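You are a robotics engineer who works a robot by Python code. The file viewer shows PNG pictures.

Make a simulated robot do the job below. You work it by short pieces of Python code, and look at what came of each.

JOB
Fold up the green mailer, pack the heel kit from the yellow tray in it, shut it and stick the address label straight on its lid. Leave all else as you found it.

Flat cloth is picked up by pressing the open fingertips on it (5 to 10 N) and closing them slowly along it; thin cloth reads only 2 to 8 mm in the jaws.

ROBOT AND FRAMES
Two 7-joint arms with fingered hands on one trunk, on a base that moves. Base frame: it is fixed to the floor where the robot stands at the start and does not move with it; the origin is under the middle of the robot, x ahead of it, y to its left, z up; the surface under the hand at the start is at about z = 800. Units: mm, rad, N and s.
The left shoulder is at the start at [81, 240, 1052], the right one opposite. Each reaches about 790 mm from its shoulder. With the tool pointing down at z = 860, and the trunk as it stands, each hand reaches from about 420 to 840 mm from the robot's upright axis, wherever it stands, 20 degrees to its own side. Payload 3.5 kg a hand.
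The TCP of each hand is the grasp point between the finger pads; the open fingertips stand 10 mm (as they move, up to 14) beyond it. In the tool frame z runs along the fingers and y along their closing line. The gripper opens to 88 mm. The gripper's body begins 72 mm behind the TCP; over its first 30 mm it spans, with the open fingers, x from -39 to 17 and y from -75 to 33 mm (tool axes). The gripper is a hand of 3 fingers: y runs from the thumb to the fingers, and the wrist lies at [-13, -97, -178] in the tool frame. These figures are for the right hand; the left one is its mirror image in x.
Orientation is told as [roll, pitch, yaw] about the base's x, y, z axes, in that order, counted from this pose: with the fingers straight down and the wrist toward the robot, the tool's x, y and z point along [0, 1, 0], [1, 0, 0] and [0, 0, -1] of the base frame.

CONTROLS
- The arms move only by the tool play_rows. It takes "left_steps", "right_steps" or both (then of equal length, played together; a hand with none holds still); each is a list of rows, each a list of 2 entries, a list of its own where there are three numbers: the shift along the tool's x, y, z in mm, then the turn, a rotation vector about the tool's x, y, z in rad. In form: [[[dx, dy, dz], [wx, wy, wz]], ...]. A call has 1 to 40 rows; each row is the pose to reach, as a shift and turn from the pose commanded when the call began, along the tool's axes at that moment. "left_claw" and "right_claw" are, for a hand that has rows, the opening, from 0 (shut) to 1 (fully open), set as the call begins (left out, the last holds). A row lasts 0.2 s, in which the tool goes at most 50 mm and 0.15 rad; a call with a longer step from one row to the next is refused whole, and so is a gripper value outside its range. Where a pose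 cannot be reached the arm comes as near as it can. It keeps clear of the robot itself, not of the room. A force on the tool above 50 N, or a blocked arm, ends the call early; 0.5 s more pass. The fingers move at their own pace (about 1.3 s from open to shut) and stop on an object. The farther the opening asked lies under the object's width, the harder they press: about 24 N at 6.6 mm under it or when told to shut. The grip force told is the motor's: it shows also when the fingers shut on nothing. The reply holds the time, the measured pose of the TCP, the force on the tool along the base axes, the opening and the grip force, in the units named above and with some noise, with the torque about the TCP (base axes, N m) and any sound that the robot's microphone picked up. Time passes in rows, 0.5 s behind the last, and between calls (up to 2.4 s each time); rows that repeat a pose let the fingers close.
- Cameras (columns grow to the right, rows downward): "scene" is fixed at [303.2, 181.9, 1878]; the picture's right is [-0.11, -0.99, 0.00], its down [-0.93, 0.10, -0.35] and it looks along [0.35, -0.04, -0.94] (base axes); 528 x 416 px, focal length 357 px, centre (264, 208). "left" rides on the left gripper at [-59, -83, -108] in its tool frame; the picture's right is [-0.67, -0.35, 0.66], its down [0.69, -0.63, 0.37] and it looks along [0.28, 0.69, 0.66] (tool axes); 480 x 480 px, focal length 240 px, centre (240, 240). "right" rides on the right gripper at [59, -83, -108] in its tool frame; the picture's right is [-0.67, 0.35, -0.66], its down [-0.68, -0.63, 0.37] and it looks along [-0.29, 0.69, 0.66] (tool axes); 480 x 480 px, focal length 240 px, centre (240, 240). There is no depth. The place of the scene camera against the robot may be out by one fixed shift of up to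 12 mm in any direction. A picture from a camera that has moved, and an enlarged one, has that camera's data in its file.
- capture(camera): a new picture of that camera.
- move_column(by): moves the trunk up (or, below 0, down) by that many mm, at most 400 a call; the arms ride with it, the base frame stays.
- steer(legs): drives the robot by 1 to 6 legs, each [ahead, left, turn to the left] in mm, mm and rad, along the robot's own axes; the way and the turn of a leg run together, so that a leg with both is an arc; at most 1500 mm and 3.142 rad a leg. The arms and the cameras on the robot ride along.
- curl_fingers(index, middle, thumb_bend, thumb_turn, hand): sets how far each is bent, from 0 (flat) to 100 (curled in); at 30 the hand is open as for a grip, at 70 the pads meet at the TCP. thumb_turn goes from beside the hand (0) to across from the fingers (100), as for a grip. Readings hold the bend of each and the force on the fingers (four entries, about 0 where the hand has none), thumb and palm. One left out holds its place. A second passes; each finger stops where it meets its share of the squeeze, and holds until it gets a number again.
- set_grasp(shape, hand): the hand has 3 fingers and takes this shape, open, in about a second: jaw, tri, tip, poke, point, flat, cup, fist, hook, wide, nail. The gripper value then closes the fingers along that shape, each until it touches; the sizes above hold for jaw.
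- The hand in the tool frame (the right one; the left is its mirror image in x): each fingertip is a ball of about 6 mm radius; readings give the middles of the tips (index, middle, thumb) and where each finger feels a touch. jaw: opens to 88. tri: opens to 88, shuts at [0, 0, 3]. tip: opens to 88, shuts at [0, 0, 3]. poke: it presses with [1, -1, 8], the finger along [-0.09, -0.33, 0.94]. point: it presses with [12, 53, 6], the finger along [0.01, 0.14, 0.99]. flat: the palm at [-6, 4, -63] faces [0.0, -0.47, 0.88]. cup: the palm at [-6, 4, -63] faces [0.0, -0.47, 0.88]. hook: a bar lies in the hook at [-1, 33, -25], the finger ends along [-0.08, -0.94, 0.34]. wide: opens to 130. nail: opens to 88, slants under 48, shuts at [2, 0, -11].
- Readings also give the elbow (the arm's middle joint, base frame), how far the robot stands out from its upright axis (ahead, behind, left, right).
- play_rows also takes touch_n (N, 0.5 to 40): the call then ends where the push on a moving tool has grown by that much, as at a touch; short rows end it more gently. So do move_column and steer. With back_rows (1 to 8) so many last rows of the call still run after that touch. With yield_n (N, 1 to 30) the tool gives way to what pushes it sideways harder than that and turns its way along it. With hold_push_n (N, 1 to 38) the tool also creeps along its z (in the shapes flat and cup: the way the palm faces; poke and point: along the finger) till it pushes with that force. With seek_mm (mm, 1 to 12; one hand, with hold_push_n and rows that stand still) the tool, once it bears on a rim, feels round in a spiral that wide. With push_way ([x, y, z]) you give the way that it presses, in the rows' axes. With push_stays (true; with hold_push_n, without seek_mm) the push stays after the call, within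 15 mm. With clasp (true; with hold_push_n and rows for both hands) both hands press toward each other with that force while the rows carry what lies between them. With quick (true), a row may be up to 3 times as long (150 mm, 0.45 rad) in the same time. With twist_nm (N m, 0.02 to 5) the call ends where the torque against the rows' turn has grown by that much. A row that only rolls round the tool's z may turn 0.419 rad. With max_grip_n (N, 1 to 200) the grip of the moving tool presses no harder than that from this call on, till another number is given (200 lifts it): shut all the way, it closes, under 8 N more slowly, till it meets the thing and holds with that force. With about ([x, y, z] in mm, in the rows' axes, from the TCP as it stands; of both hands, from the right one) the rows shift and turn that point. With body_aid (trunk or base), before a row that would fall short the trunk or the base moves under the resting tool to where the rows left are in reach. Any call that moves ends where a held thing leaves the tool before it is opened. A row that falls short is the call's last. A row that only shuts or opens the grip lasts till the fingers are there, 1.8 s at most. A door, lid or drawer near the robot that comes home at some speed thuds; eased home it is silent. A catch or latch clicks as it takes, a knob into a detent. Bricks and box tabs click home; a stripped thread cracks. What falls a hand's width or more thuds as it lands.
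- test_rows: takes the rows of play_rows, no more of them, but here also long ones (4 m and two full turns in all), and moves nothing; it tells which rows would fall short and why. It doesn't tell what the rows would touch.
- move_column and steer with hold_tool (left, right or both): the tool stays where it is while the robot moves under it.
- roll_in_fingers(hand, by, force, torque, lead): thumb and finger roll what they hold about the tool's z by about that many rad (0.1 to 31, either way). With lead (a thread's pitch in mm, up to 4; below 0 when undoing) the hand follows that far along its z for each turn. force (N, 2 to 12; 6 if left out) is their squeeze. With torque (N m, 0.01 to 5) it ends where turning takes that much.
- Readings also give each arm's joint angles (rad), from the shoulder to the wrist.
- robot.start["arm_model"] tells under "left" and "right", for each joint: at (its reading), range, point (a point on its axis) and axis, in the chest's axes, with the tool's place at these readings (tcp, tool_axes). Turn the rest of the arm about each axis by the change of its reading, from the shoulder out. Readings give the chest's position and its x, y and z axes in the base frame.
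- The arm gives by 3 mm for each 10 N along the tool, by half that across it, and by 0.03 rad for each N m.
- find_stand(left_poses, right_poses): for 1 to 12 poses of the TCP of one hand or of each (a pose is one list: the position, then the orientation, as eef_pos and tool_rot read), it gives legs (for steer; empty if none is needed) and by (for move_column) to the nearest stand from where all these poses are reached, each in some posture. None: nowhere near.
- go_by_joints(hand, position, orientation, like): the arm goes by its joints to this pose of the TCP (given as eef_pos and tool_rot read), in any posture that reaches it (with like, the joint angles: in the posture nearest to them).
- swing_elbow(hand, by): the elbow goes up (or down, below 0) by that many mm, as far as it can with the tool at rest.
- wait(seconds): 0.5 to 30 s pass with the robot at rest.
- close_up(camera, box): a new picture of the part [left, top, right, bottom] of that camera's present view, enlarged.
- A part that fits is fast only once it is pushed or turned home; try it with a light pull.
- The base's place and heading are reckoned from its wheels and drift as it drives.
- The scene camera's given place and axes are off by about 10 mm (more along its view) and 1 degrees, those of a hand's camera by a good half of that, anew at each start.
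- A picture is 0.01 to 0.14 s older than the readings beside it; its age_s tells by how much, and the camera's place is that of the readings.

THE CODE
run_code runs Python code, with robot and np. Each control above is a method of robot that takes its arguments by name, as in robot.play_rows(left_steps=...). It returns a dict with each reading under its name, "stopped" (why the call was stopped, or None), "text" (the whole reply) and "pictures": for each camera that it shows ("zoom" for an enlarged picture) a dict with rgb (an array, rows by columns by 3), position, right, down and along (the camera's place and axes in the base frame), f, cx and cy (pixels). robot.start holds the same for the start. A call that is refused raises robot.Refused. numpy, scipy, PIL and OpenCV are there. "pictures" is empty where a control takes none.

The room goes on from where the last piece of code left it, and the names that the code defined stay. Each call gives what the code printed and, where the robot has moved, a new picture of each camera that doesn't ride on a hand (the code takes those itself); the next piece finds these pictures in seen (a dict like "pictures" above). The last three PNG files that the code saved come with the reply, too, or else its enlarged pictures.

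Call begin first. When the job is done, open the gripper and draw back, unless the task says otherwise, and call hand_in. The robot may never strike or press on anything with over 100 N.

Request:
begin()

```text
The code runs in /workdir/runs/start0.
clock: 0.0
left_eef_pos: [414.3, 393.4, 990.6]
left_tool_rot: [-0.001, 0.001, 0.0]
left_force: [0.1, -0.8, 0.6]
left_ft_torque: [0.02, 0.03, 0.01]
left_opening: 87.7
left_grip_force: 0.1
left_shape: jaw
left_bend: [30.0, 30.0, 30.0, 97.0]
left_finger forces: [0.0, 0.1, 0.0, 0.0, 0.0, 0.0]
left_fingertips: [[-5.3, 49.5, 2.1], [8.9, 49.6, 3.0], [0.2, -50.1, 0.6]]
left_joint angles: [-0.187, 1.536, 0.892, 2.231, 1.991, -1.684, 1.115]
left_elbow: [87.5, 545.1, 1060.7]
right_eef_pos: [536.5, -363.3, 1047.8]
right_tool_rot: [0.001, 0.0, -0.001]
right_force: [-0.1, 0.1, 0.9]
right_ft_torque: [-0.01, 0.01, -0.02]
right_opening: 87.6
right_grip_force: 0.1
right_shape: jaw
right_bend: [30.0, 30.0, 30.0, 97.0]
right_finger forces: [0.1, 0.1, 0.0, 0.0, 0.0, 0.0]
right_fingertips: [[5.3, 49.0, 2.0], [-9.7, 50.3, 3.4], [0.5, -50.0, 1.1]]
right_joint angles: [1.182, 1.614, -0.408, 1.861, 1.997, -1.733, 1.136]
right_elbow: [213.7, -513.0, 1107.7]
trunk travel left (down, up): [-143.0, 311.0]
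robot x, y, heading: [2.3, -1.3, 0.0]
stands out: [600.0, 235.0, 608.0, 579.0]
chest position: [49.1, -0.2, 1060.7]
chest axes: [[0.967, 0.0, -0.2548], [0.0, 1.0, -0.0002], [0.2548, 0.0001, 0.967]]
at 0 s; pictures: scene
```

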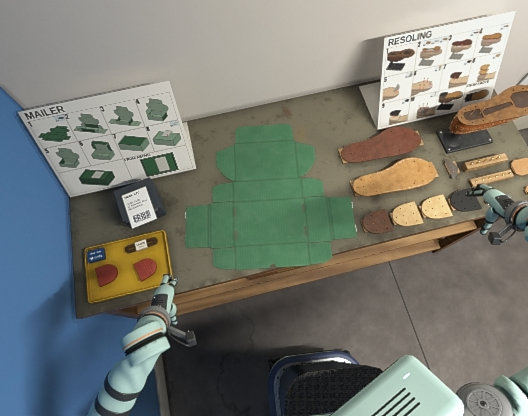

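```python
from PIL import Image
import os
print(robot.start.keys())
print(robot.start["arm_model"])
def save(p,name):
    Image.fromarray(np.asarray(p['rgb']).astype(np.uint8)).save(name)
r=robot.close_up(camera="scene",box=[10,75,200,205]); save(r['pictures']['zoom'],'a.png'); print({k:v for k,v in r['pictures']['zoom'].items() if k!='rgb'}, r['pictures']['zoom']['rgb'].shape)
r=robot.close_up(camera="scene",box=[175,110,375,280]); save(r['pictures']['zoom'],'b.png')
r=robot.close_up(camera="scene",box=[70,170,200,310]); save(r['pictures']['zoom'],'c.png')
```

```text
dict_keys(['stopped', 'text', 'clock', 'left_eef_pos', 'left_tool_rot', 'left_force', 'left_ft_torque', 'left_opening', 'left_grip_force', 'left_shape', 'left_bend', 'left_finger forces', 'left_fingertips', 'left_joint angles', 'left_elbow', 'right_eef_pos', 'right_tool_rot', 'right_force', 'right_ft_torque', 'right_opening', 'right_grip_force', 'right_shape', 'right_bend', 'right_finger forces', 'right_fingertips', 'right_joint angles', 'right_elbow', 'trunk travel left (down, up)', 'robot x, y, heading', 'stands out', 'chest position', 'chest axes', 'pictures', 'arm_model'])
{'left': {'at': [-0.18675, 1.53659, 0.89274, 2.23088, 1.9909, -1.68477, 1.11457], 'range': [[-1.15192, 2.96706], [-0.40143, 2.56563], [-2.56563, 2.56563], [0.03491, 2.51327], [-2.86234, 2.86234], [-2.86234, 2.86234], [-3.00197, 3.00197]], 'point': [[36.6, 172.8, 0.6], [32.9, 240.1, 1.0], [27.4, 330.3, -1.7], [36.3, 542.5, 11.2], [105.9, 515.1, 71.3], [228.4, 406.1, 175.7], [271.7, 406.1, 141.7]], 'axis': [[0.0009, -0.9553, -0.2957], [0.9831, 0.0549, -0.1744], [0.0608, -0.9977, 0.0288], [0.6575, 0.0183, -0.7532], [-0.6306, 0.5605, -0.5368], [-0.8736, -0.3807, -0.303], [-0.7867, 0.0002, 0.6173]], 'slides': [False, False, False, False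, False, False, False], 'tcp': [367.7, 393.4, 28.7], 'tool_axes': [[0.0007, 1.0, 0.0005], [0.9665, -0.0008, 0.2568], [0.2568, 0.0003, -0.9665]]}, 'right': {'at': [1.18106, 1.61408, -0.40771, 1.86017, 1.99596, -1.73259, 1.13691], 'range': [[-1.15192, 2.96706], [-0.40143, 2.56563], [-2.56563, 2.56563], [0.03491, 2.51327], [-2.86234, 2.86234], [-2.86234, 2.86234], [-3.00197, 3.00197]], 'point': [[36.6, -173.2, 0.6], [55.0, -236.9, 12.4], [76.2, -323.0, 30.0], [145.8, -515.0, 89.5], [213.5, -487.3, 151.6], [331.2, -377.8, 260.9], [374.5, -377.8, 226.9]], 'axis': [[-0.0008, -0.9554, 0.2954], [-0.3774, -0.2732, -0.8848], [0.2343, -0.9526, 0.1942], [-0.6728, -0.0147, 0.7396], [0.6057, 0.5632, 0.5621], [0.8783, -0.3648, 0.3089], [0.7867, 0.0001, -0.6174]], 'slides': [False, False, False, False, False, False, False], 'tcp': [470.5, -365.1, 113.9], 'tool_axes': [[0.0006, 1.0, 0.0008], [0.9665, -0.0007, 0.2567], [0.2567, 0.0007, -0.9665]]}}
{'position': array([ 303.2,  181.9, 1878. ]), 'right': array([-0.1111, -0.9938,  0.    ]), 'down': array([-0.93  ,  0.104 , -0.3527]), 'along': array([ 0.3505, -0.0392, -0.9357]), 'f': 991.8, 'cx': 705.9, 'cy': 397.0, 'age_s': 0.015} (416, 528, 3)
at 0 s; pictures: a.png, b.png, c.png
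```

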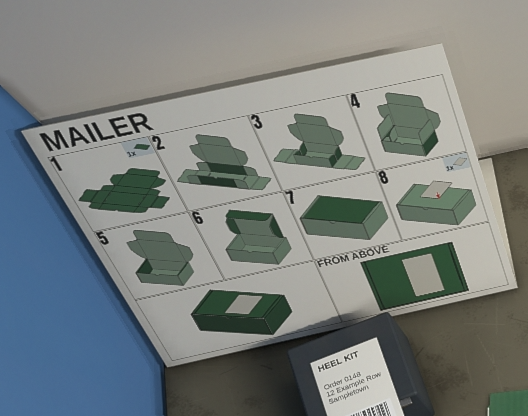

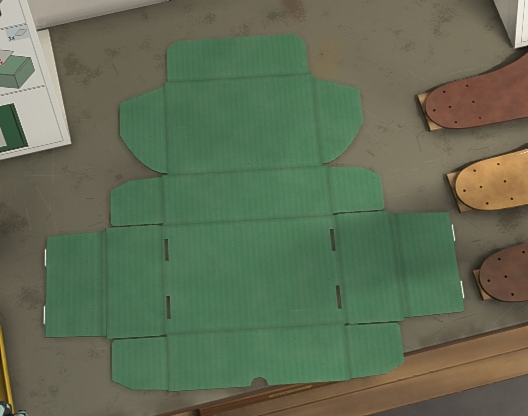

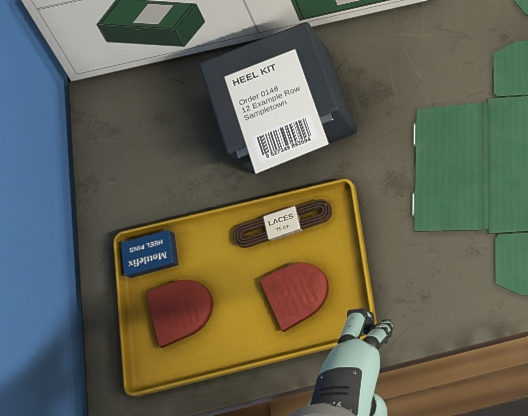

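```python
r=robot.close_up(camera="scene",box=[25,105,113,175]); save(r['pictures']['zoom'],'a.png')
r=robot.close_up(camera="scene",box=[100,88,188,158]); save(r['pictures']['zoom'],'b.png')
r=robot.close_up(camera="scene",box=[50,125,195,200]); save(r['pictures']['zoom'],'c.png')
```

```text
at 0 s; pictures: a.png, b.png, c.png
```

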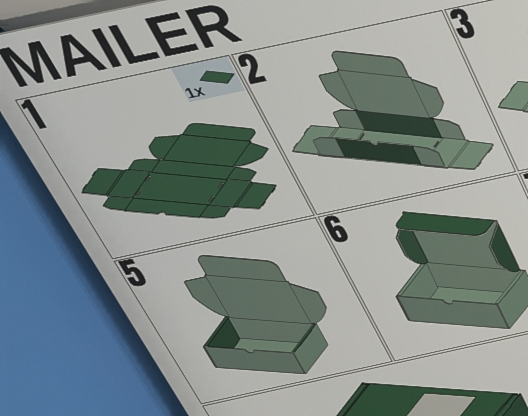

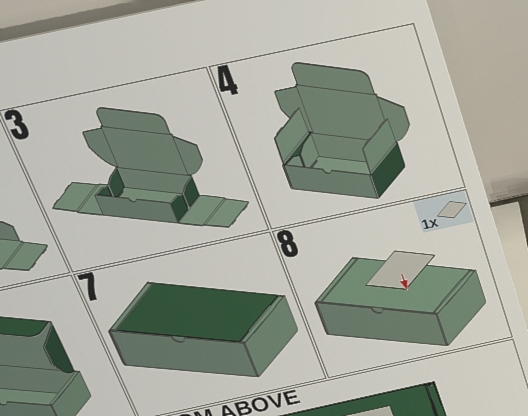

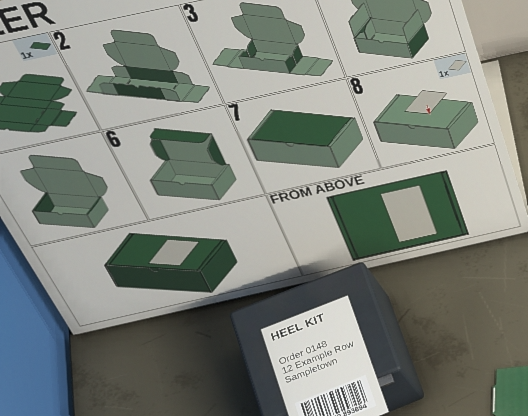

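```python
r=robot.close_up(camera="scene",box=[80,228,176,304]); save(r['pictures']['zoom'],'a.png')
r=robot.close_up(camera="scene",box=[100,170,188,240]); save(r['pictures']['zoom'],'b.png')
r=robot.close_up(camera="scene",box=[330,10,528,250]); save(r['pictures']['zoom'],'c.png')
```

```text
at 0 s; pictures: a.png, b.png, c.png
```

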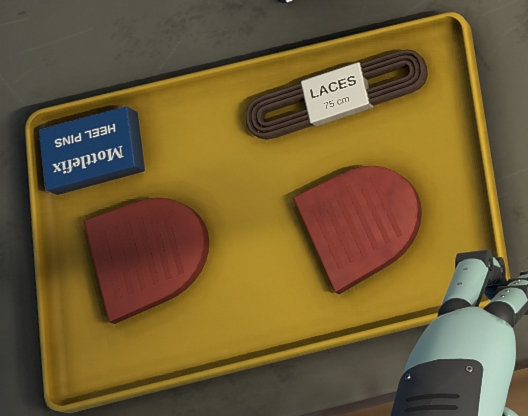

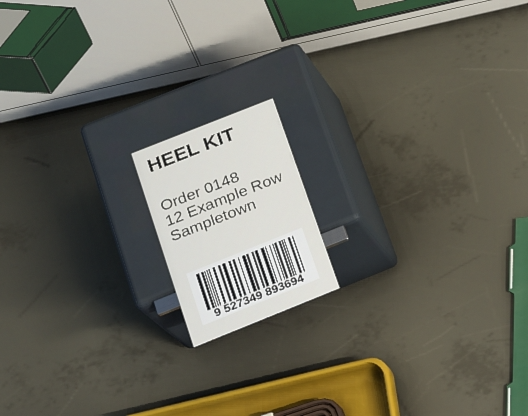

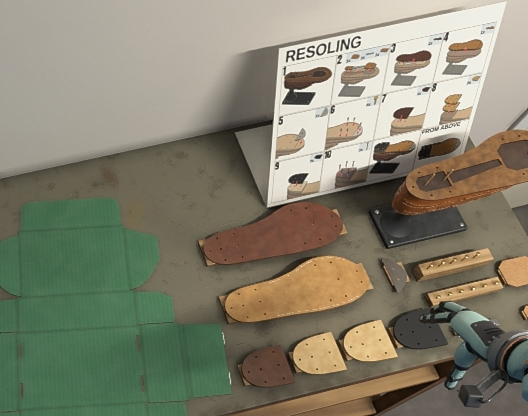

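```python
r=robot.capture(camera="left"); print(r.keys(), r['pictures'].keys()); save(r['pictures']['left'],'a.png'); print({k:v for k,v in r['pictures']['left'].items() if k!='rgb'})
r=robot.capture(camera="right"); save(r['pictures']['right'],'b.png')
r=robot.close_up(camera="scene",box=[125,150,185,185]); save(r['pictures']['zoom'],'c.png')
print(robot.start['text'])
```

```text
dict_keys(['stopped', 'text', 'taken', 'pictures']) dict_keys(['left'])
{'position': array([ 332.5,  335.2, 1099.5]), 'right': array([-0.3492, -0.6711, -0.6541]), 'down': array([-0.6301,  0.6847, -0.3662]), 'along': array([ 0.6936,  0.2842, -0.6619]), 'f': 239.5, 'cx': 240.0, 'cy': 240.0, 'age_s': 0.035}
clock: 0.0
left_eef_pos: [414.3, 393.4, 990.6]
left_tool_rot: [-0.001, 0.001, 0.0]
left_force: [0.1, -0.8, 0.6]
left_ft_torque: [0.02, 0.03, 0.01]
left_opening: 87.7
left_grip_force: 0.1
left_shape: jaw
left_bend: [30.0, 30.0, 30.0, 97.0]
left_finger forces: [0.0, 0.1, 0.0, 0.0, 0.0, 0.0]
left_fingertips: [[-5.3, 49.5, 2.1], [8.9, 49.6, 3.0], [0.2, -50.1, 0.6]]
left_joint angles: [-0.187, 1.536, 0.892, 2.231, 1.991, -1.684, 1.115]
left_elbow: [87.5, 545.1, 1060.7]
right_eef_pos: [536.5, -363.3, 1047.8]
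right_tool_rot: [0.001, 0.0, -0.001]
right_force: [-0.1, 0.1, 0.9]
right_ft_torque: [-0.01, 0.01, -0.02]
right_opening: 87.6
right_grip_force: 0.1
right_shape: jaw
right_bend: [30.0, 30.0, 30.0, 97.0]
right_finger forces: [0.1, 0.1, 0.0, 0.0, 0.0, 0.0]
right_fingertips: [[5.3, 49.0, 2.0], [-9.7, 50.3, 3.4], [0.5, -50.0, 1.1]]
right_joint angles: [1.182, 1.614, -0.408, 1.861, 1.997, -1.733, 1.136]
right_elbow: [213.7, -513.0, 1107.7]
trunk travel left (down, up): [-143.0, 311.0]
robot x, y, heading: [2.3, -1.3, 0.0]
stands out: [600.0, 235.0, 608.0, 579.0]
chest position: [49.1, -0.2, 1060.7]
chest axes: [[0.967, 0.0, -0.2548], [0.0, 1.0, -0.0002], [0.2548, 0.0001, 0.967]]
at 0 s; pictures: a.png, b.png, c.png
```

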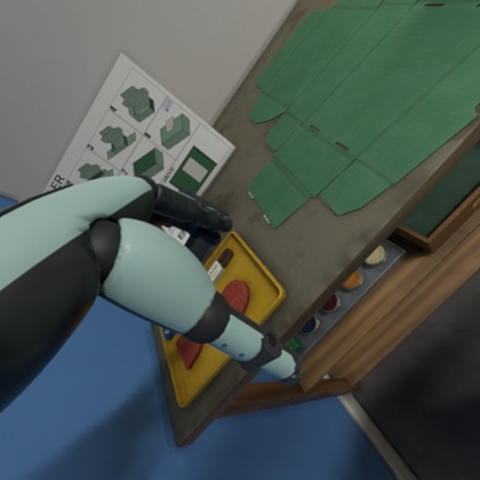

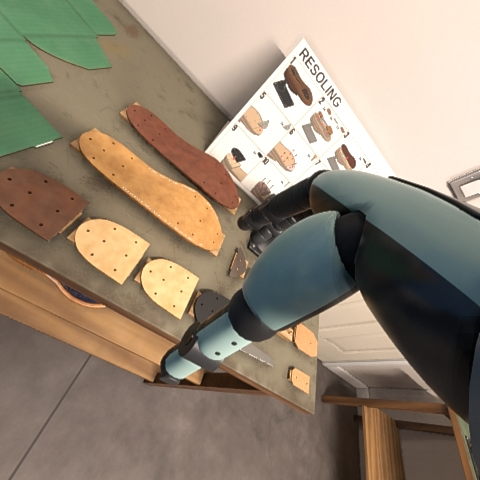

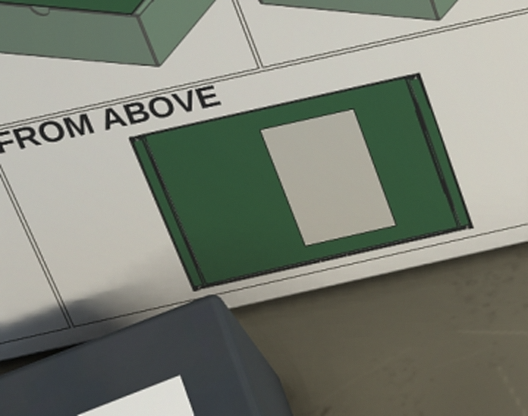

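```python
import cv2, time
from scipy.spatial.transform import Rotation as Rot
np.set_printoptions(precision=2,suppress=True,linewidth=150)
def ray(p,u,v):
    d=np.array(p['along'])+np.array(p['right'])*(u-p['cx'])/p['f']+np.array(p['down'])*(v-p['cy'])/p['f']
    return np.array(p['position'],float),d/np.linalg.norm(d)
def onz(p,u,v,z):
    o,d=ray(p,u,v); return o+d*(z-o[2])/d[2]
def proj(p,P):
    P=np.asarray(P,float); q=P-np.array(p['position'])
    z=q@np.array(p['along'])
    return np.stack([p['cx']+p['f']*(q@np.array(p['right']))/z, p['cy']+p['f']*(q@np.array(p['down']))/z],-1)
def rect(p,x0,x1,y0,y1,z,s=2.0,grid=50):
    # picture: up=+x, left=+y
    W=int((y1-y0)*s);H=int((x1-x0)*s)
    ys=y1-(np.arange(W)+.5)/s; xs=x1-(np.arange(H)+.5)/s
    X,Y=np.meshgrid(xs,ys,indexing='ij')
    P=np.stack([X,Y,np.full_like(X,z)],-1)
    uv=(proj(p,P)-0.5).astype(np.float32)
    im=cv2.remap(np.asarray(p['rgb']).astype(np.uint8),uv[...,0],uv[...,1],cv2.INTER_CUBIC)
    im=np.ascontiguousarray(im)
    if grid:
        for x in np.arange(np.ceil(x0/grid)*grid,x1,grid):
            r=int((x1-x)*s); cv2.putText(im,str(int(x)),(0,r),0,0.4,(255,255,0),1)
            for y in np.arange(np.ceil(y0/grid)*grid,y1,grid):
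                c=int((y1-y)*s); cv2.drawMarker(im,(c,r),(255,255,0),cv2.MARKER_CROSS,7,1)
        for y in np.arange(np.ceil(y0/grid)*grid,y1,grid):
            c=int((y1-y)*s); cv2.putText(im,str(int(y)),(c,12),0,0.4,(255,255,0),1)
    return im
def sv(im,name): Image.fromarray(im).save(name)
def zoom(cam,box):
    return robot.close_up(camera=cam,box=[int(b) for b in box])['pictures']['zoom']
def cap(cam):
    return robot.capture(camera=cam)['pictures'][cam]
z0=zoom('scene',[175,110,375,280])
sv(rect(z0,450,1000,-200,400,800,s=2),'a.png')
s0=cap('scene')
sv(rect(s0,300,1200,-700,800,800,s=0.9,grid=100),'b.png')
```

```text
at 0 s; pictures: a.png, b.png
```

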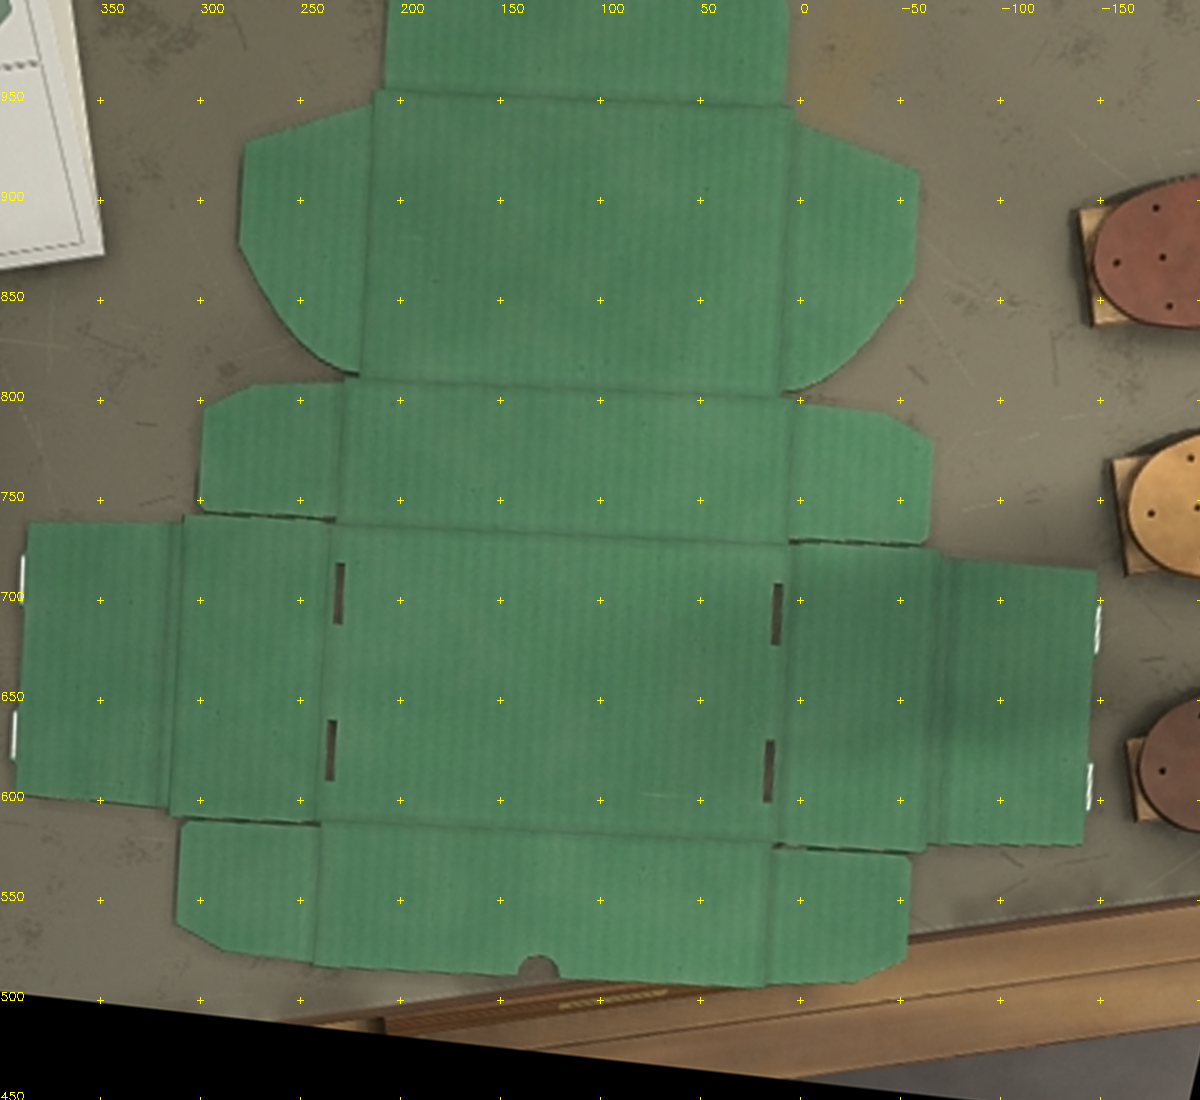

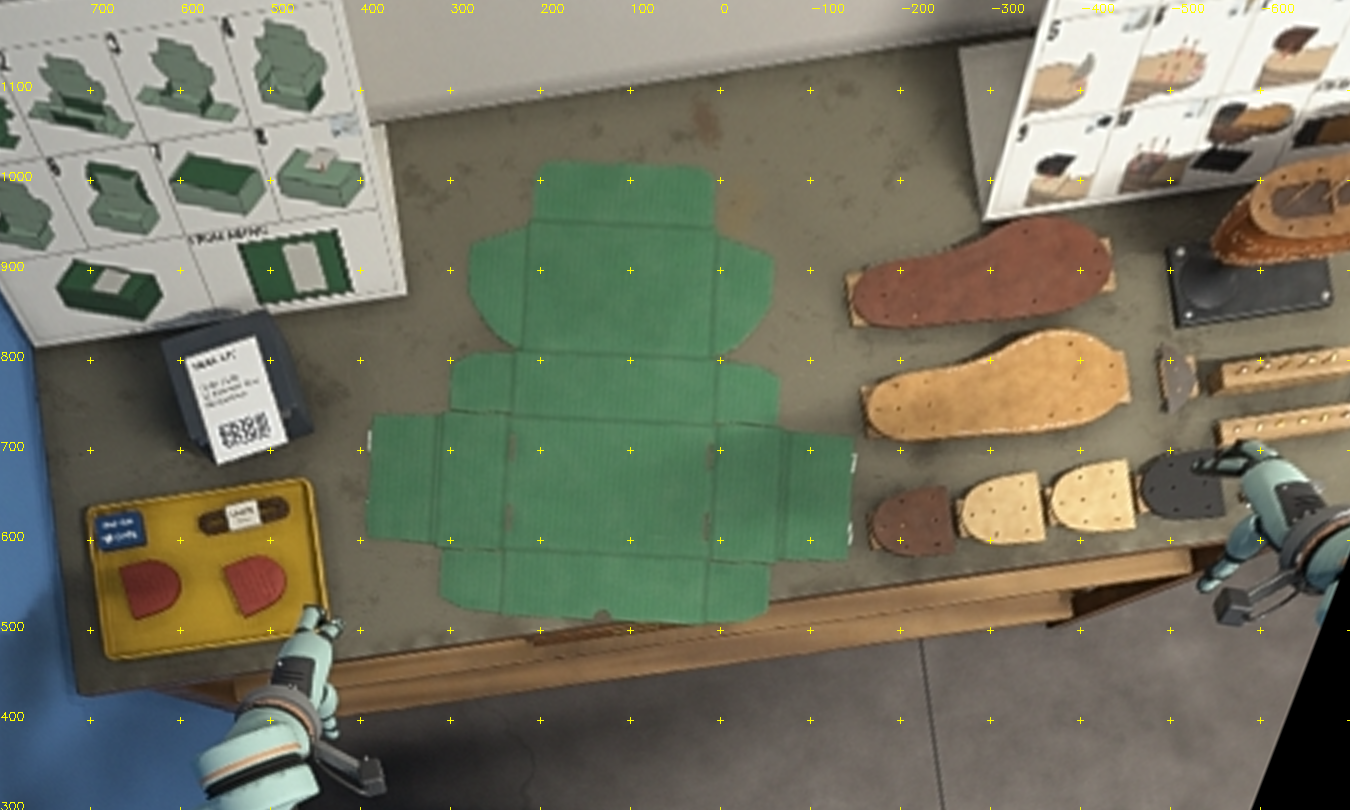

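```python
zl=zoom('left',[230,0,480,250]); save(zl,'a.png')
zr=zoom('right',[0,0,170,170]); save(zr,'b.png')
zl2=zoom('left',[240,130,360,250]); save(zl2,'c.png')
```

```text
at 0 s; pictures: a.png, b.png, c.png
```

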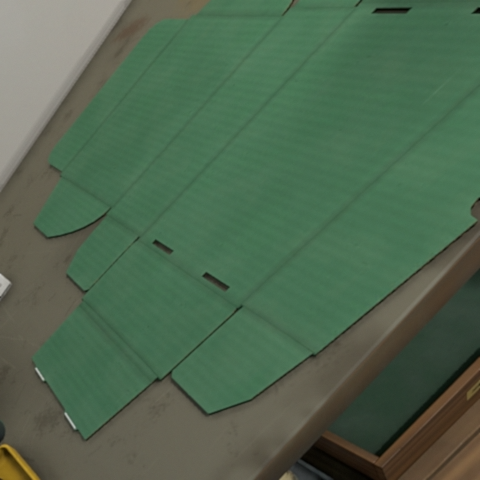

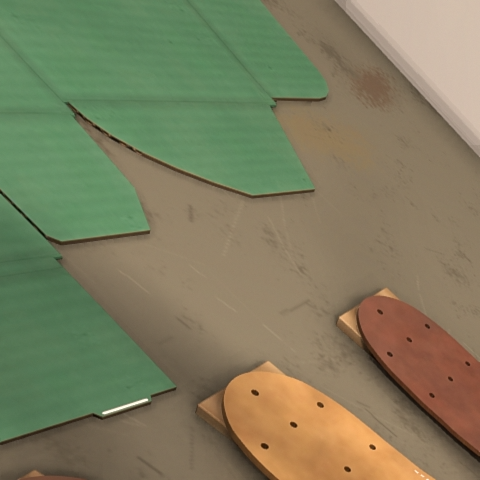

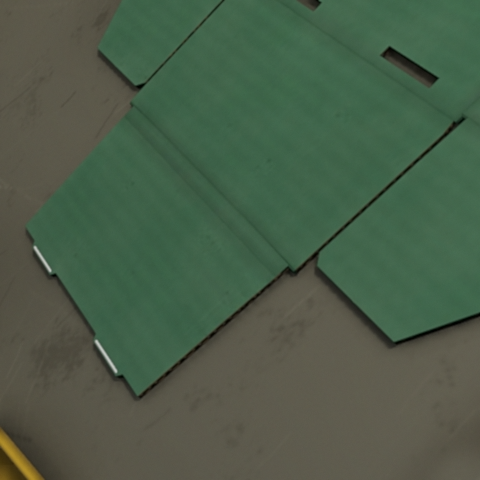

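```python
sv(rect(zl,450,1050,-200,450,802,s=1.6),'a.png')
zr=zoom('right',[0,0,260,260])
sv(rect(zr,450,1050,-350,300,802,s=1.6),'b.png')
z=zoom('scene',[230,300,430,416]); save(z,'c.png')
```

```text
at 0 s; pictures: a.png, b.png, c.png
```

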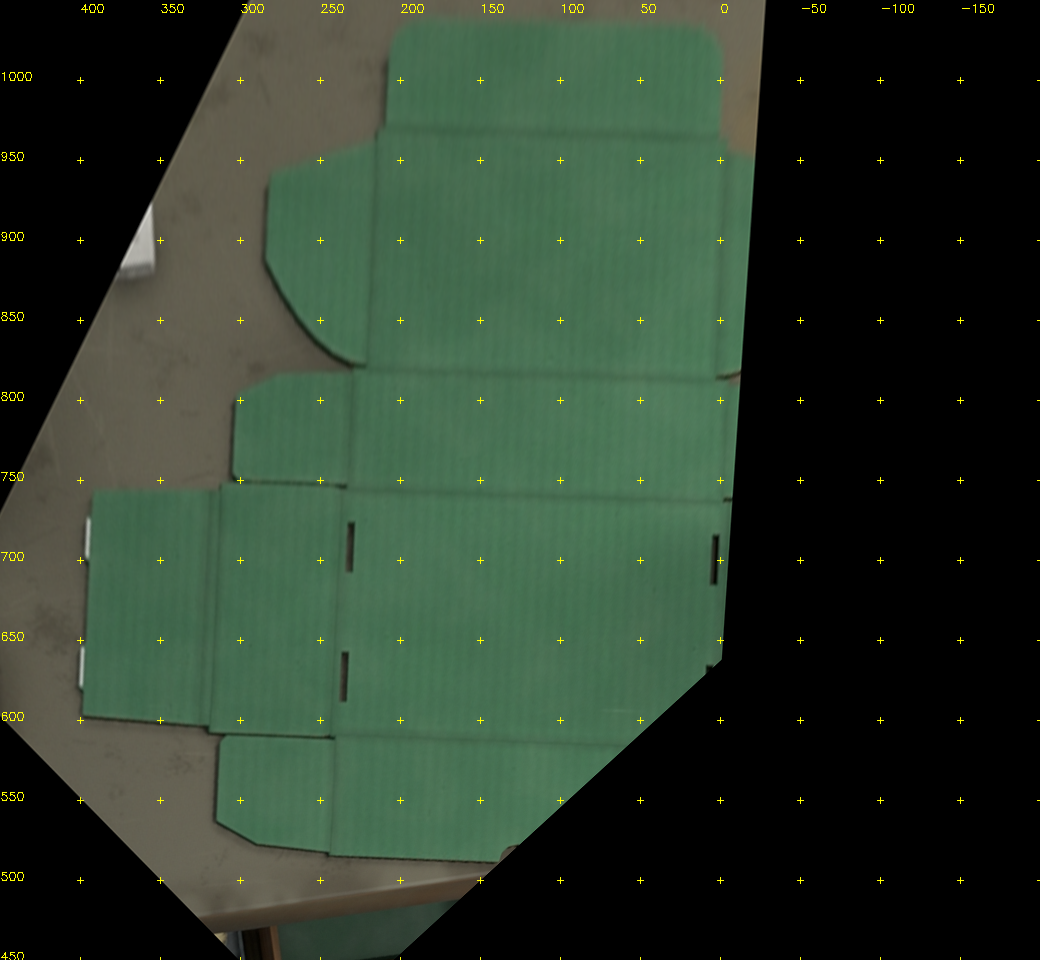

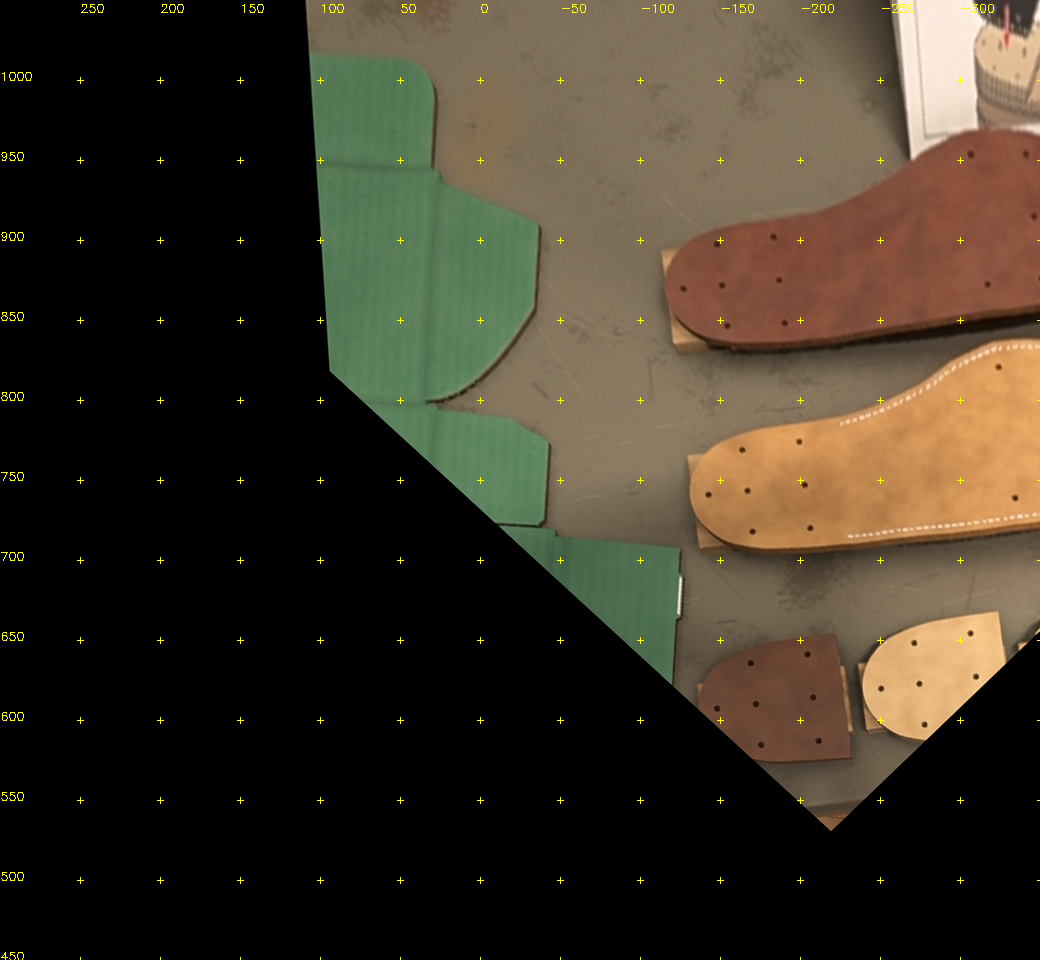

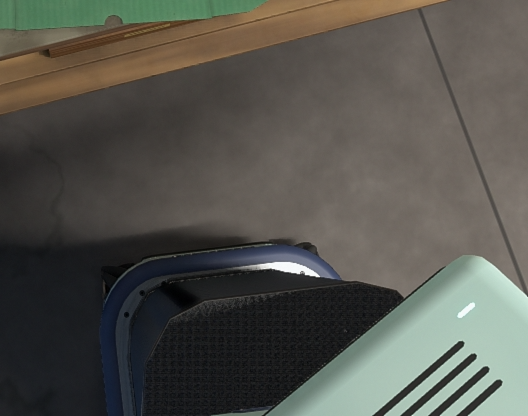

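```python
R0=np.array([[0,1,0],[1,0,0],[0,0,-1.]]).T
def RPY(r=0,p=0,y=0): return Rot.from_euler('xyz',[r,p,y]).as_matrix()@R0
def RPYd(r=0,p=0,y=0): return RPY(*np.radians([r,p,y]))
def torpy(R): return Rot.from_matrix(R@R0.T).as_euler('xyz')
def rotv(axis,deg):
    a=np.array(axis,float); return Rot.from_rotvec(a/np.linalg.norm(a)*np.radians(deg)).as_matrix()
A=lambda *a: np.array(a,float)
S={'st':robot.start}
def meas(h): 
    st=S['st']; return np.array(st[h+'_eef_pos'],float),RPY(*st[h+'_tool_rot'])
cmd={h:meas(h) for h in('left','right')}
def brief(st=None,hs=('left','right')):
    st=st or S['st']
    for h in hs:
        print(' ',h[0],'p',np.round(st[h+'_eef_pos'],1),'rpy',np.round(np.degrees(st[h+'_tool_rot']),1),'F',np.round(st[h+'_force'],1),'op',st[h+'_opening'],'g',st[h+'_grip_force'],'ff',st[h+'_finger forces'],'el',np.round(st[h+'_elbow']))
    extra=[l for l in st['text'].split('\n') if not any(l.startswith(k) for k in('left_','right_','clock','trunk travel','robot x','stands out','chest '))]
    if extra or st['stopped']: print('  stopped:',st['stopped'],'|',extra)
def upd(r,resync=()):
    S['st']=r
    for h in resync: cmd[h]=meas(h)
    return r
def interp(a,b,n):
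    p0,Ra=a;p1,Rb=b; w=Rot.from_matrix(Rb@Ra.T).as_rotvec()
    return [(p0+(p1-p0)*t,Rot.from_rotvec(w*t).as_matrix()@Ra) for t in np.arange(1,n+1)/n]
def nsteps(a,b,step,rstep):
    return max(1,int(np.ceil(max(np.linalg.norm(b[0]-a[0])/step,np.linalg.norm(Rot.from_matrix(b[1]@a[1].T).as_rotvec())/rstep))))
def torows(h,poses):
    p0,Ra=cmd[h]
    return [[(Ra.T@(np.asarray(p)-p0)).tolist(),Rot.from_matrix(Ra.T@R).as_rotvec().tolist()] for p,R in poses]
def play(left=None,right=None,quiet=False,**kw):
    args={};hs=[]
    for h,P in(('left',left),('right',right)):
        if P is not None: args[h+'_steps']=torows(h,P); hs.append(h)
    r=robot.play_rows(**args,**kw); S['st']=r
    for h,P in(('left',left),('right',right)):
        if P is None: continue
        m=meas(h)
        if r['stopped'] or 'hold_push_n' in kw or 'yield_n' in kw: cmd[h]=m
        else:
            cmd[h]=(np.array(P[-1][0],float),P[-1][1])
            e=np.linalg.norm(m[0]-cmd[h][0]); er=np.linalg.norm(Rot.from_matrix(m[1]@cmd[h][1].T).as_rotvec())
            if e>3 or er>0.03: print('   !',h,'off by',np.round(m[0]-cmd[h][0],1),round(er,3))
    if not quiet: brief(r,hs)
    return r
def test(left=None,right=None):
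    args={}
    for h,P in(('left',left),('right',right)):
        if P is not None: args[h+'_steps']=torows(h,P)
    r=robot.test_rows(**args); return r
def mk(h,wps,step=30,rstep=0.1):
    cur=cmd[h];out=[]
    for p,R in wps:
        t=(np.array(p,float) if p is not None else cur[0],R if R is not None else cur[1])
        out+=interp(cur,t,nsteps(cur,t,step,rstep));cur=t
    return out
def run(left=None,right=None,**kw):
    n=max(len(left or []),len(right or []))
    if left is not None: left=left+[left[-1]]*(n-len(left))
    if right is not None: right=right+[right[-1]]*(n-len(right))
    q=kw.pop('quiet',False)
    for i in range(0,n,40):
        r=play(left[i:i+40] if left else None,right[i:i+40] if right else None,quiet=q or (i+40<n),**kw)
        if r['stopped']:
            if not q and i+40<n: brief(r)
            break
    return r
def go(h,p=None,R=None,step=30,rstep=0.1,**kw):
    return run(**{h:mk(h,[(p,R)],step,rstep)},**kw)
def gow(h,wps,step=30,rstep=0.1,**kw):
    return run(**{h:mk(h,wps,step,rstep)},**kw)
l0=cap('left')
zz=zoom('left',[280,340,420,480]); save(zz,'a.png')
for uv in [(338,402),(398,478)]: print(onz(l0,*uv,0))
r=test(right=[(A(600,-60,950),RPYd())]); print(r)
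```

```text
[448.78 776.71   0.  ]
[209.58 728.94   0.  ]
{'stopped': None, 'text': 'every row is in reach\nright fingertips at the last pose, as now bent (base frame): [[648.0, -57.0, 949.0], [649.0, -71.0, 948.0], [549.0, -62.0, 950.0]]', 'every row is in reach': '', 'right fingertips at the last pose, as now bent (base frame)': [[648.0, -57.0, 949.0], [649.0, -71.0, 948.0], [549.0, -62.0, 950.0]], 'pictures': {}}
at 0 s; pictures: scene, a.png
```

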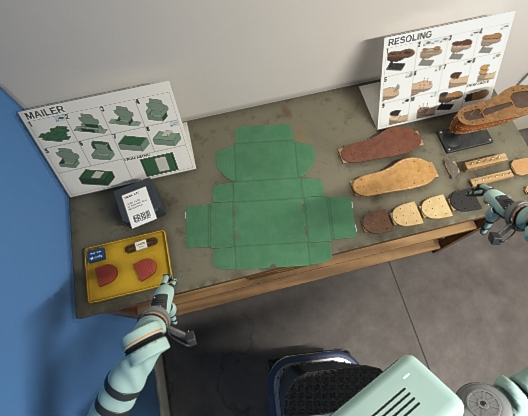

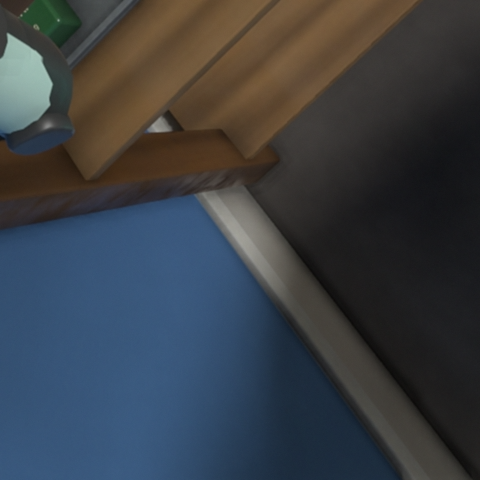

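```python
for uv in [(351.5,393.4),(417,477)]: print(onz(l0,*uv,0))
r=run(left=mk('left',[(A(520,290,1000),RPYd())]),right=mk('right',[(A(560,-40,1000),RPYd())]))
print(r['stands out'],r['chest position'],r['left_joint angles'],r['right_joint angles'])
views=[]
def snap(cam,name=None):
    p=cap(cam); p['cam']=cam
    if cam!='scene': p['pose']=meas(cam)
    if name: save(p,name)
    return p
vl1=snap('left','a.png'); vr1=snap('right','b.png')
```

```text
[449.18 710.85   0.  ]
[195.4  674.88   0.  ]
  l p [ 520.   290.1 1002.9] rpy [-0.2  0.2  0. ] F [ 0.   0.8 -0.1] op 87.7 g 0.1 ff [0.0, 0.0, 0.0, 0.1, 0.1, 0.0] el [ 182.  459. 1234.]
  r p [ 558.8  -42.1 1000.2] rpy [ 0.1  0.  -0.2] F [ 0.9 -0.6 -1.1] op 87.7 g 0.0 ff [0.0, 0.0, 0.0, 0.0, 0.1, 0.0] el [ 394. -324. 1102.]
  stopped: None | ["left joints allow a turn about the tool's z of: [1.222, -1.222]", "right joints allow a turn about the tool's z of: [1.396, -2.269]"]
[622.0, 235.0, 539.0, 386.0] [50.3, 1.4, 1059.9] [-0.229, 2.281, 0.628, 1.995, 1.936, -1.023, 1.189] [1.782, 0.784, -0.991, 1.817, 1.808, -2.115, 2.042]
at 3 s; pictures: scene, a.png, b.png
```

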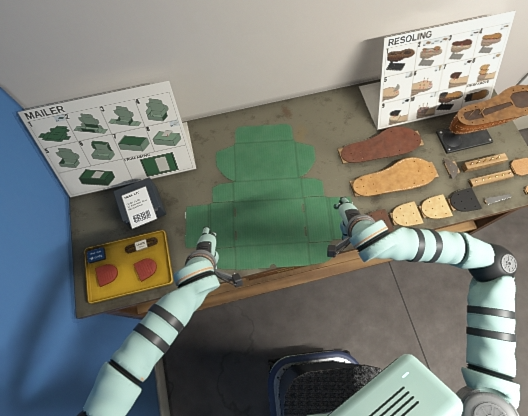

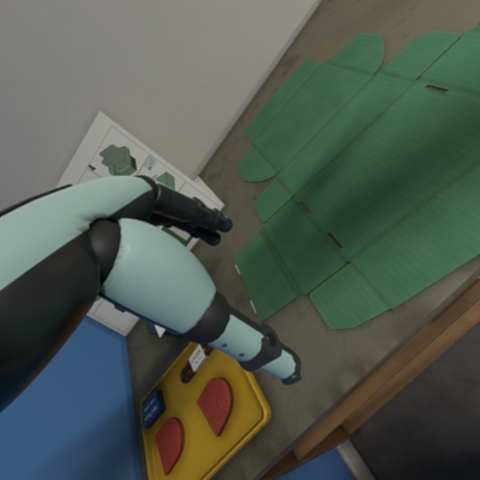

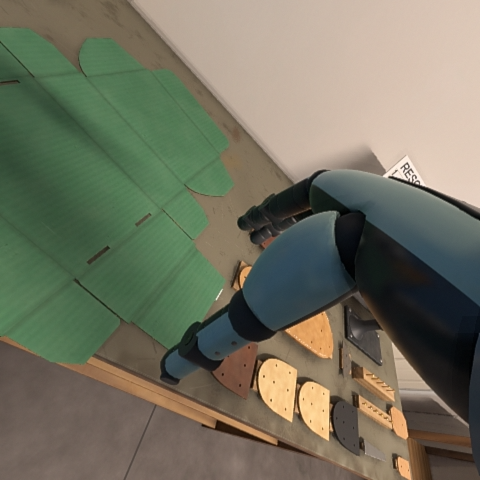

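```python
def hires(cam,n=2,box=None):
    W,H=(528,416) if cam=='scene' else (480,480)
    if box is None: box=[0,0,W,H]
    l,t,rr,b=box; w=(rr-l)//n; h=(b-t)//n
    rows=[];first=None
    for j in range(n):
        row=[]
        for i in range(n):
            p=zoom(cam,[l+i*w,t+j*h,l+(i+1)*w,t+(j+1)*h])
            if first is None: first=dict(p)
            row.append(np.asarray(p['rgb']).astype(np.uint8))
        rows.append(np.hstack(row))
    first['rgb']=np.vstack(rows); first['cam']=cam
    if cam!='scene': first['pose']=meas(cam)
    return first
t0=time.time()
VL=[hires('left')];VR=[hires('right')]
print(time.time()-t0,{k:v for k,v in VL[0].items() if k!='rgb'})
posesL=[(A(540,260,930),RPYd(0,0,-30)),(A(600,290,1000),RPYd(0,20,-50)),(A(560,200,1020),RPYd(-15,10,-10)),(A(520,330,900),RPYd(0,-15,-60))]
posesR=[(A(540,-40,930),RPYd(0,0,30)),(A(600,-50,1000),RPYd(0,20,50)),(A(560,-90,1020),RPYd(15,10,10)),(A(560,-100,900),RPYd(0,-15,60))]
print(test(left=posesL,right=posesR)['text'])
```

```text
3.025916814804077 {'position': array([ 435.2,  231.4, 1110.1]), 'right': array([-0.35, -0.67, -0.65]), 'down': array([-0.63,  0.69, -0.37]), 'along': array([ 0.69,  0.28, -0.66]), 'f': 479.0, 'cx': 480.0, 'cy': 480.0, 'age_s': 0.027, 'cam': 'left', 'pose': (array([ 520. ,  290.1, 1002.9]), array([[-0.,  1., -0.],
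       [ 1.,  0., -0.],
       [-0., -0., -1.]]))}
left hand would fall short: row 2, 3, 4 (row 2: joint 2 at its end (1 is at the shoulder); short by 18.0 mm and 0.087 rad; another posture of the arm reaches the last pose; with body_aid the robot looks for a place from which the rows are in reach)
left fingertips at the last pose, as now bent (base frame): [[539.0, 286.0, 913.0], [552.0, 292.0, 912.0], [496.0, 372.0, 888.0]]
right fingertips at the last pose, as now bent (base frame): [[578.0, -58.0, 912.0], [591.0, -64.0, 911.0], [535.0, -143.0, 887.0]]
at 3 s; pictures: scene, 034_zoom.png, 035_zoom.png, 036_zoom.png
```

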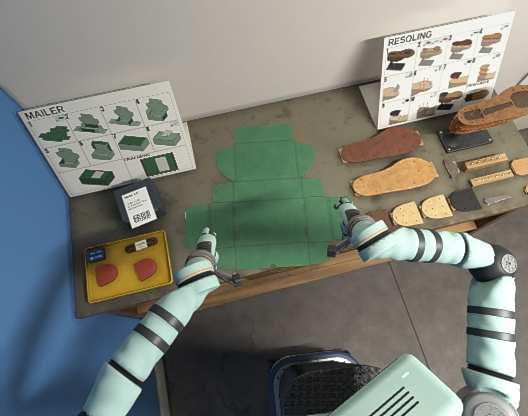

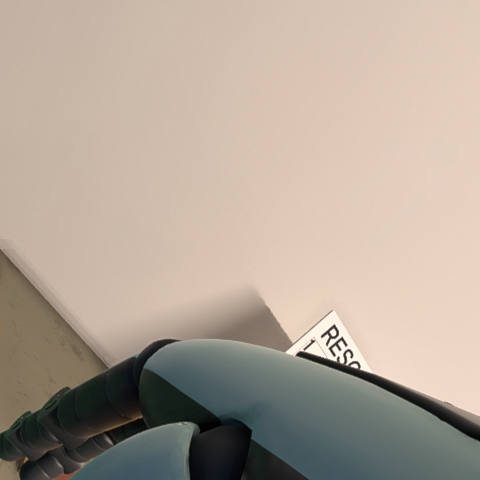

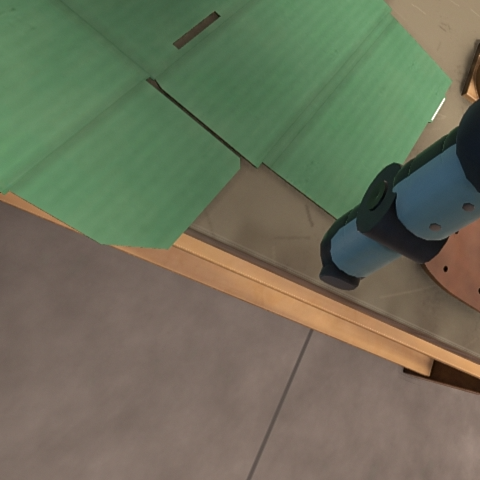

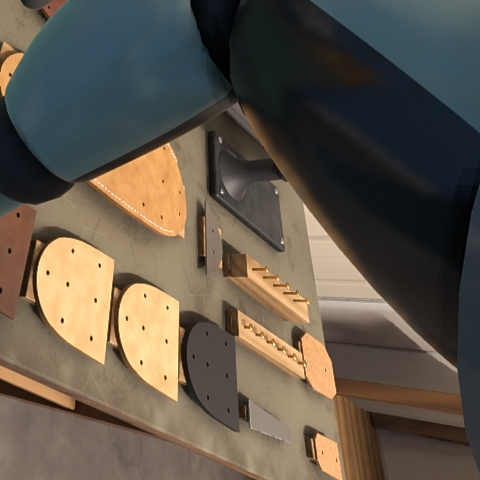

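```python
AM=robot.start['arm_model']
def chest(st=None):
    st=st or S['st']; return np.array(st['chest position'],float),np.array(st['chest axes'],float).T
def fk(h,q,ch=None):
    m=AM[h]; cp,cR=ch or chest()
    R=np.eye(3);t=np.zeros(3);pts=[];axs=[]
    for i in range(7):
        a=np.array(m['axis'][i]);a=a/np.linalg.norm(a);p=np.array(m['point'][i])
        pts.append(R@p+t);axs.append(R@a)
        Ri=cv2.Rodrigues(a*(q[i]-m['at'][i]))[0]
        t=R@(p-Ri@p)+t;R=R@Ri
    P=R@np.array(m['tcp'])+t; RR=R@np.array(m['tool_axes']).T
    return cR@P+cp,cR@RR,np.array(pts)@cR.T+cp,np.array(axs)@cR.T
for h in('left','right'):
    P,RR,pts,_=fk(h,S['st'][h+'_joint angles']); print(P,meas(h)[0],np.degrees(torpy(RR)));print(pts)
r=upd(robot.swing_elbow(hand='left',by=-130)); brief(); print(r['left_joint angles'],r['stands out'])
print(test(left=posesL,right=posesR)['text'])
```

```text
[ 515.91  290.62 1005.58] [ 520.   290.1 1002.9] [-0.04  0.   -0.03]
[[  85.83  174.19 1050.97]
 [  81.61  241.44 1052.62]
 [ 104.2   310.37 1106.59]
 [ 184.28  461.58 1233.09]
 [ 271.54  422.   1228.02]
 [ 419.03  303.48 1183.43]
 [ 452.15  303.44 1139.44]]
[ 555.47  -41.72 1004.21] [ 558.8  -42.1 1000.2] [ 0.05 -0.07 -0.07]
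[[  85.83 -171.81 1051.25]
 [ 110.52 -232.02 1068.58]
 [ 193.42 -267.23 1076.36]
 [ 396.8  -323.71 1102.77]
 [ 435.64 -240.67 1131.1 ]
 [ 458.34  -54.41 1181.92]
 [ 491.53  -54.42 1137.99]]
  l p [ 519.1  290.8 1002.2] rpy [-0.1  0.2  0. ] F [-0.2  0.6  1.3] op 87.7 g 0.1 ff [0.0, 0.1, 0.0, 0.1, 0.1, 0.0] el [ 201.  490. 1167.]
  r p [558.9 -41.9 999.9] rpy [ 0.1  0.  -0.1] F [0.5 0.4 0. ] op 87.7 g 0.0 ff [0.1, 0.0, 0.1, 0.0, 0.1, 0.0] el [ 396. -326. 1102.]
  stopped: None | ['left hand out of reach, approached as far as the arm can: row 1']
[-1.141, 2.159, 1.665, 1.97, 1.826, -1.37, 1.297] [623.0, 235.0, 565.0, 386.0]
left hand would fall short: row 2, 3, 4 (row 2: joint 1, 2 at its end (1 is at the shoulder); short by 17.0 mm and 0.087 rad; another posture of the arm reaches the last pose; with body_aid the robot looks for a place from which the rows are in reach)
left fingertips at the last pose, as now bent (base frame): [[539.0, 286.0, 913.0], [552.0, 292.0, 912.0], [496.0, 372.0, 888.0]]
right fingertips at the last pose, as now bent (base frame): [[578.0, -58.0, 912.0], [591.0, -64.0, 911.0], [535.0, -143.0, 887.0]]
at 5 s; pictures: scene
```

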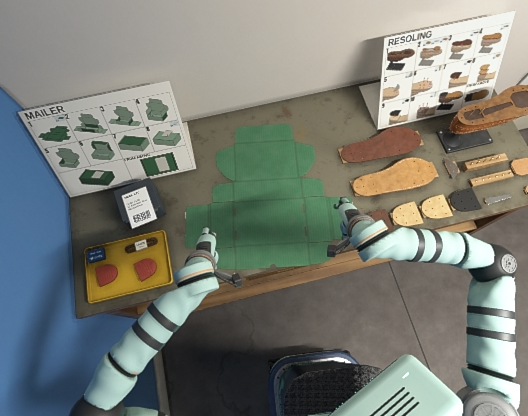

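```python
QLIM=np.array(AM['left']['range'])
def ik(h,p,R,q0,ch=None,iters=60,qpref=None,margin=0.05):
    q=np.array(q0,float); ch=ch or chest()
    lo=QLIM[:,0]+margin;hi=QLIM[:,1]-margin
    for it in range(iters):
        P,RR,pts,axs=fk(h,q,ch)
        e=np.r_[(p-P)/200,cv2.Rodrigues(R@RR.T)[0].ravel()]
        J=np.vstack([np.cross(axs,P-pts).T/200,axs.T])
        Ji=J.T@np.linalg.inv(J@J.T+1e-3*np.eye(6))
        dq=Ji@e
        if qpref is not None and it<iters-10: dq+=(np.eye(7)-Ji@J)@(qpref-q)*0.2
        elif np.linalg.norm(e)<1e-3: break
        m=np.abs(dq).max()
        if m>0.3: dq*=0.3/m
        q=np.clip(q+dq,lo,hi)
    P,RR,pts,axs=fk(h,q,ch)
    return q,np.linalg.norm(p-P),np.linalg.norm(cv2.Rodrigues(R@RR.T)[0]),pts
QN=np.array([1.3,1.0,-0.7,1.8,1.9,-1.7,1.3])
q,e,er,pts=ik('left',A(520,290,1002),RPYd(),QN,qpref=QN); print(q,e,er);print(pts)
for P in posesL: print(ik('left',*P,q,qpref=QN)[:3])
```

```text
[ 1.24  1.51 -0.55  2.09  1.86 -1.75  1.44] 0.025923763511169436 0.00011961535688046474
[[  84.85  173.99 1050.78]
 [ 106.28  237.43 1058.48]
 [ 139.12  321.36 1065.65]
 [ 240.26  506.56 1093.02]
 [ 313.3   453.61 1125.71]
 [ 423.15  302.66 1179.86]
 [ 456.26  302.68 1135.87]]
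(array([ 0.96,  1.27, -0.36,  1.97,  1.8 , -1.56,  0.74]), np.float64(0.037469907931858955), np.float64(0.00030479208297010704))
(array([ 1.52,  1.04, -0.61,  1.26,  2.28, -2.24,  0.46]), np.float64(0.053454284855652553), np.float64(0.00035971667572877))
(array([ 1.46,  1.2 , -0.64,  1.74,  2.09, -1.83,  1.37]), np.float64(0.010999937928758936), np.float64(8.485046210694039e-05))
(array([ 0.62,  0.85,  0.32,  1.73,  2.19, -1.97, -0.05]), np.float64(0.05356148027432969), np.float64(0.0004383299868086041))
at 5 s; pictures: none, as the robot has not moved
```

```python
def gj(h,p,R,like=None):
    kw={} if like is None else {'like':[float(x) for x in like]}
    r=robot.go_by_joints(hand=h,position=[float(x) for x in p],orientation=[float(x) for x in torpy(R)],**kw)
    upd(r); 
    m=meas(h)
    cmd[h]=(np.array(p,float),R) if (not r['stopped'] and np.linalg.norm(m[0]-p)<3) else m
    brief(r,[h]); return r
r=gj('left',A(520,290,1010),RPYd(),like=q); print(r['left_joint angles'],r['stands out'])
```

```text
l p [ 519.4  290.9 1009.8] rpy [-0.2  0.2  0. ] F [ 0.3 -0.2  0.6] op 87.7 g 0.0 ff [0.0, 0.0, 0.1, 0.0, 0.0, 0.0] el [ 233.  506. 1100.]
[1.276, 1.538, -0.548, 2.087, 1.906, -1.761, 1.436] [622.0, 235.0, 574.0, 386.0]
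at 9 s; pictures: scene
```

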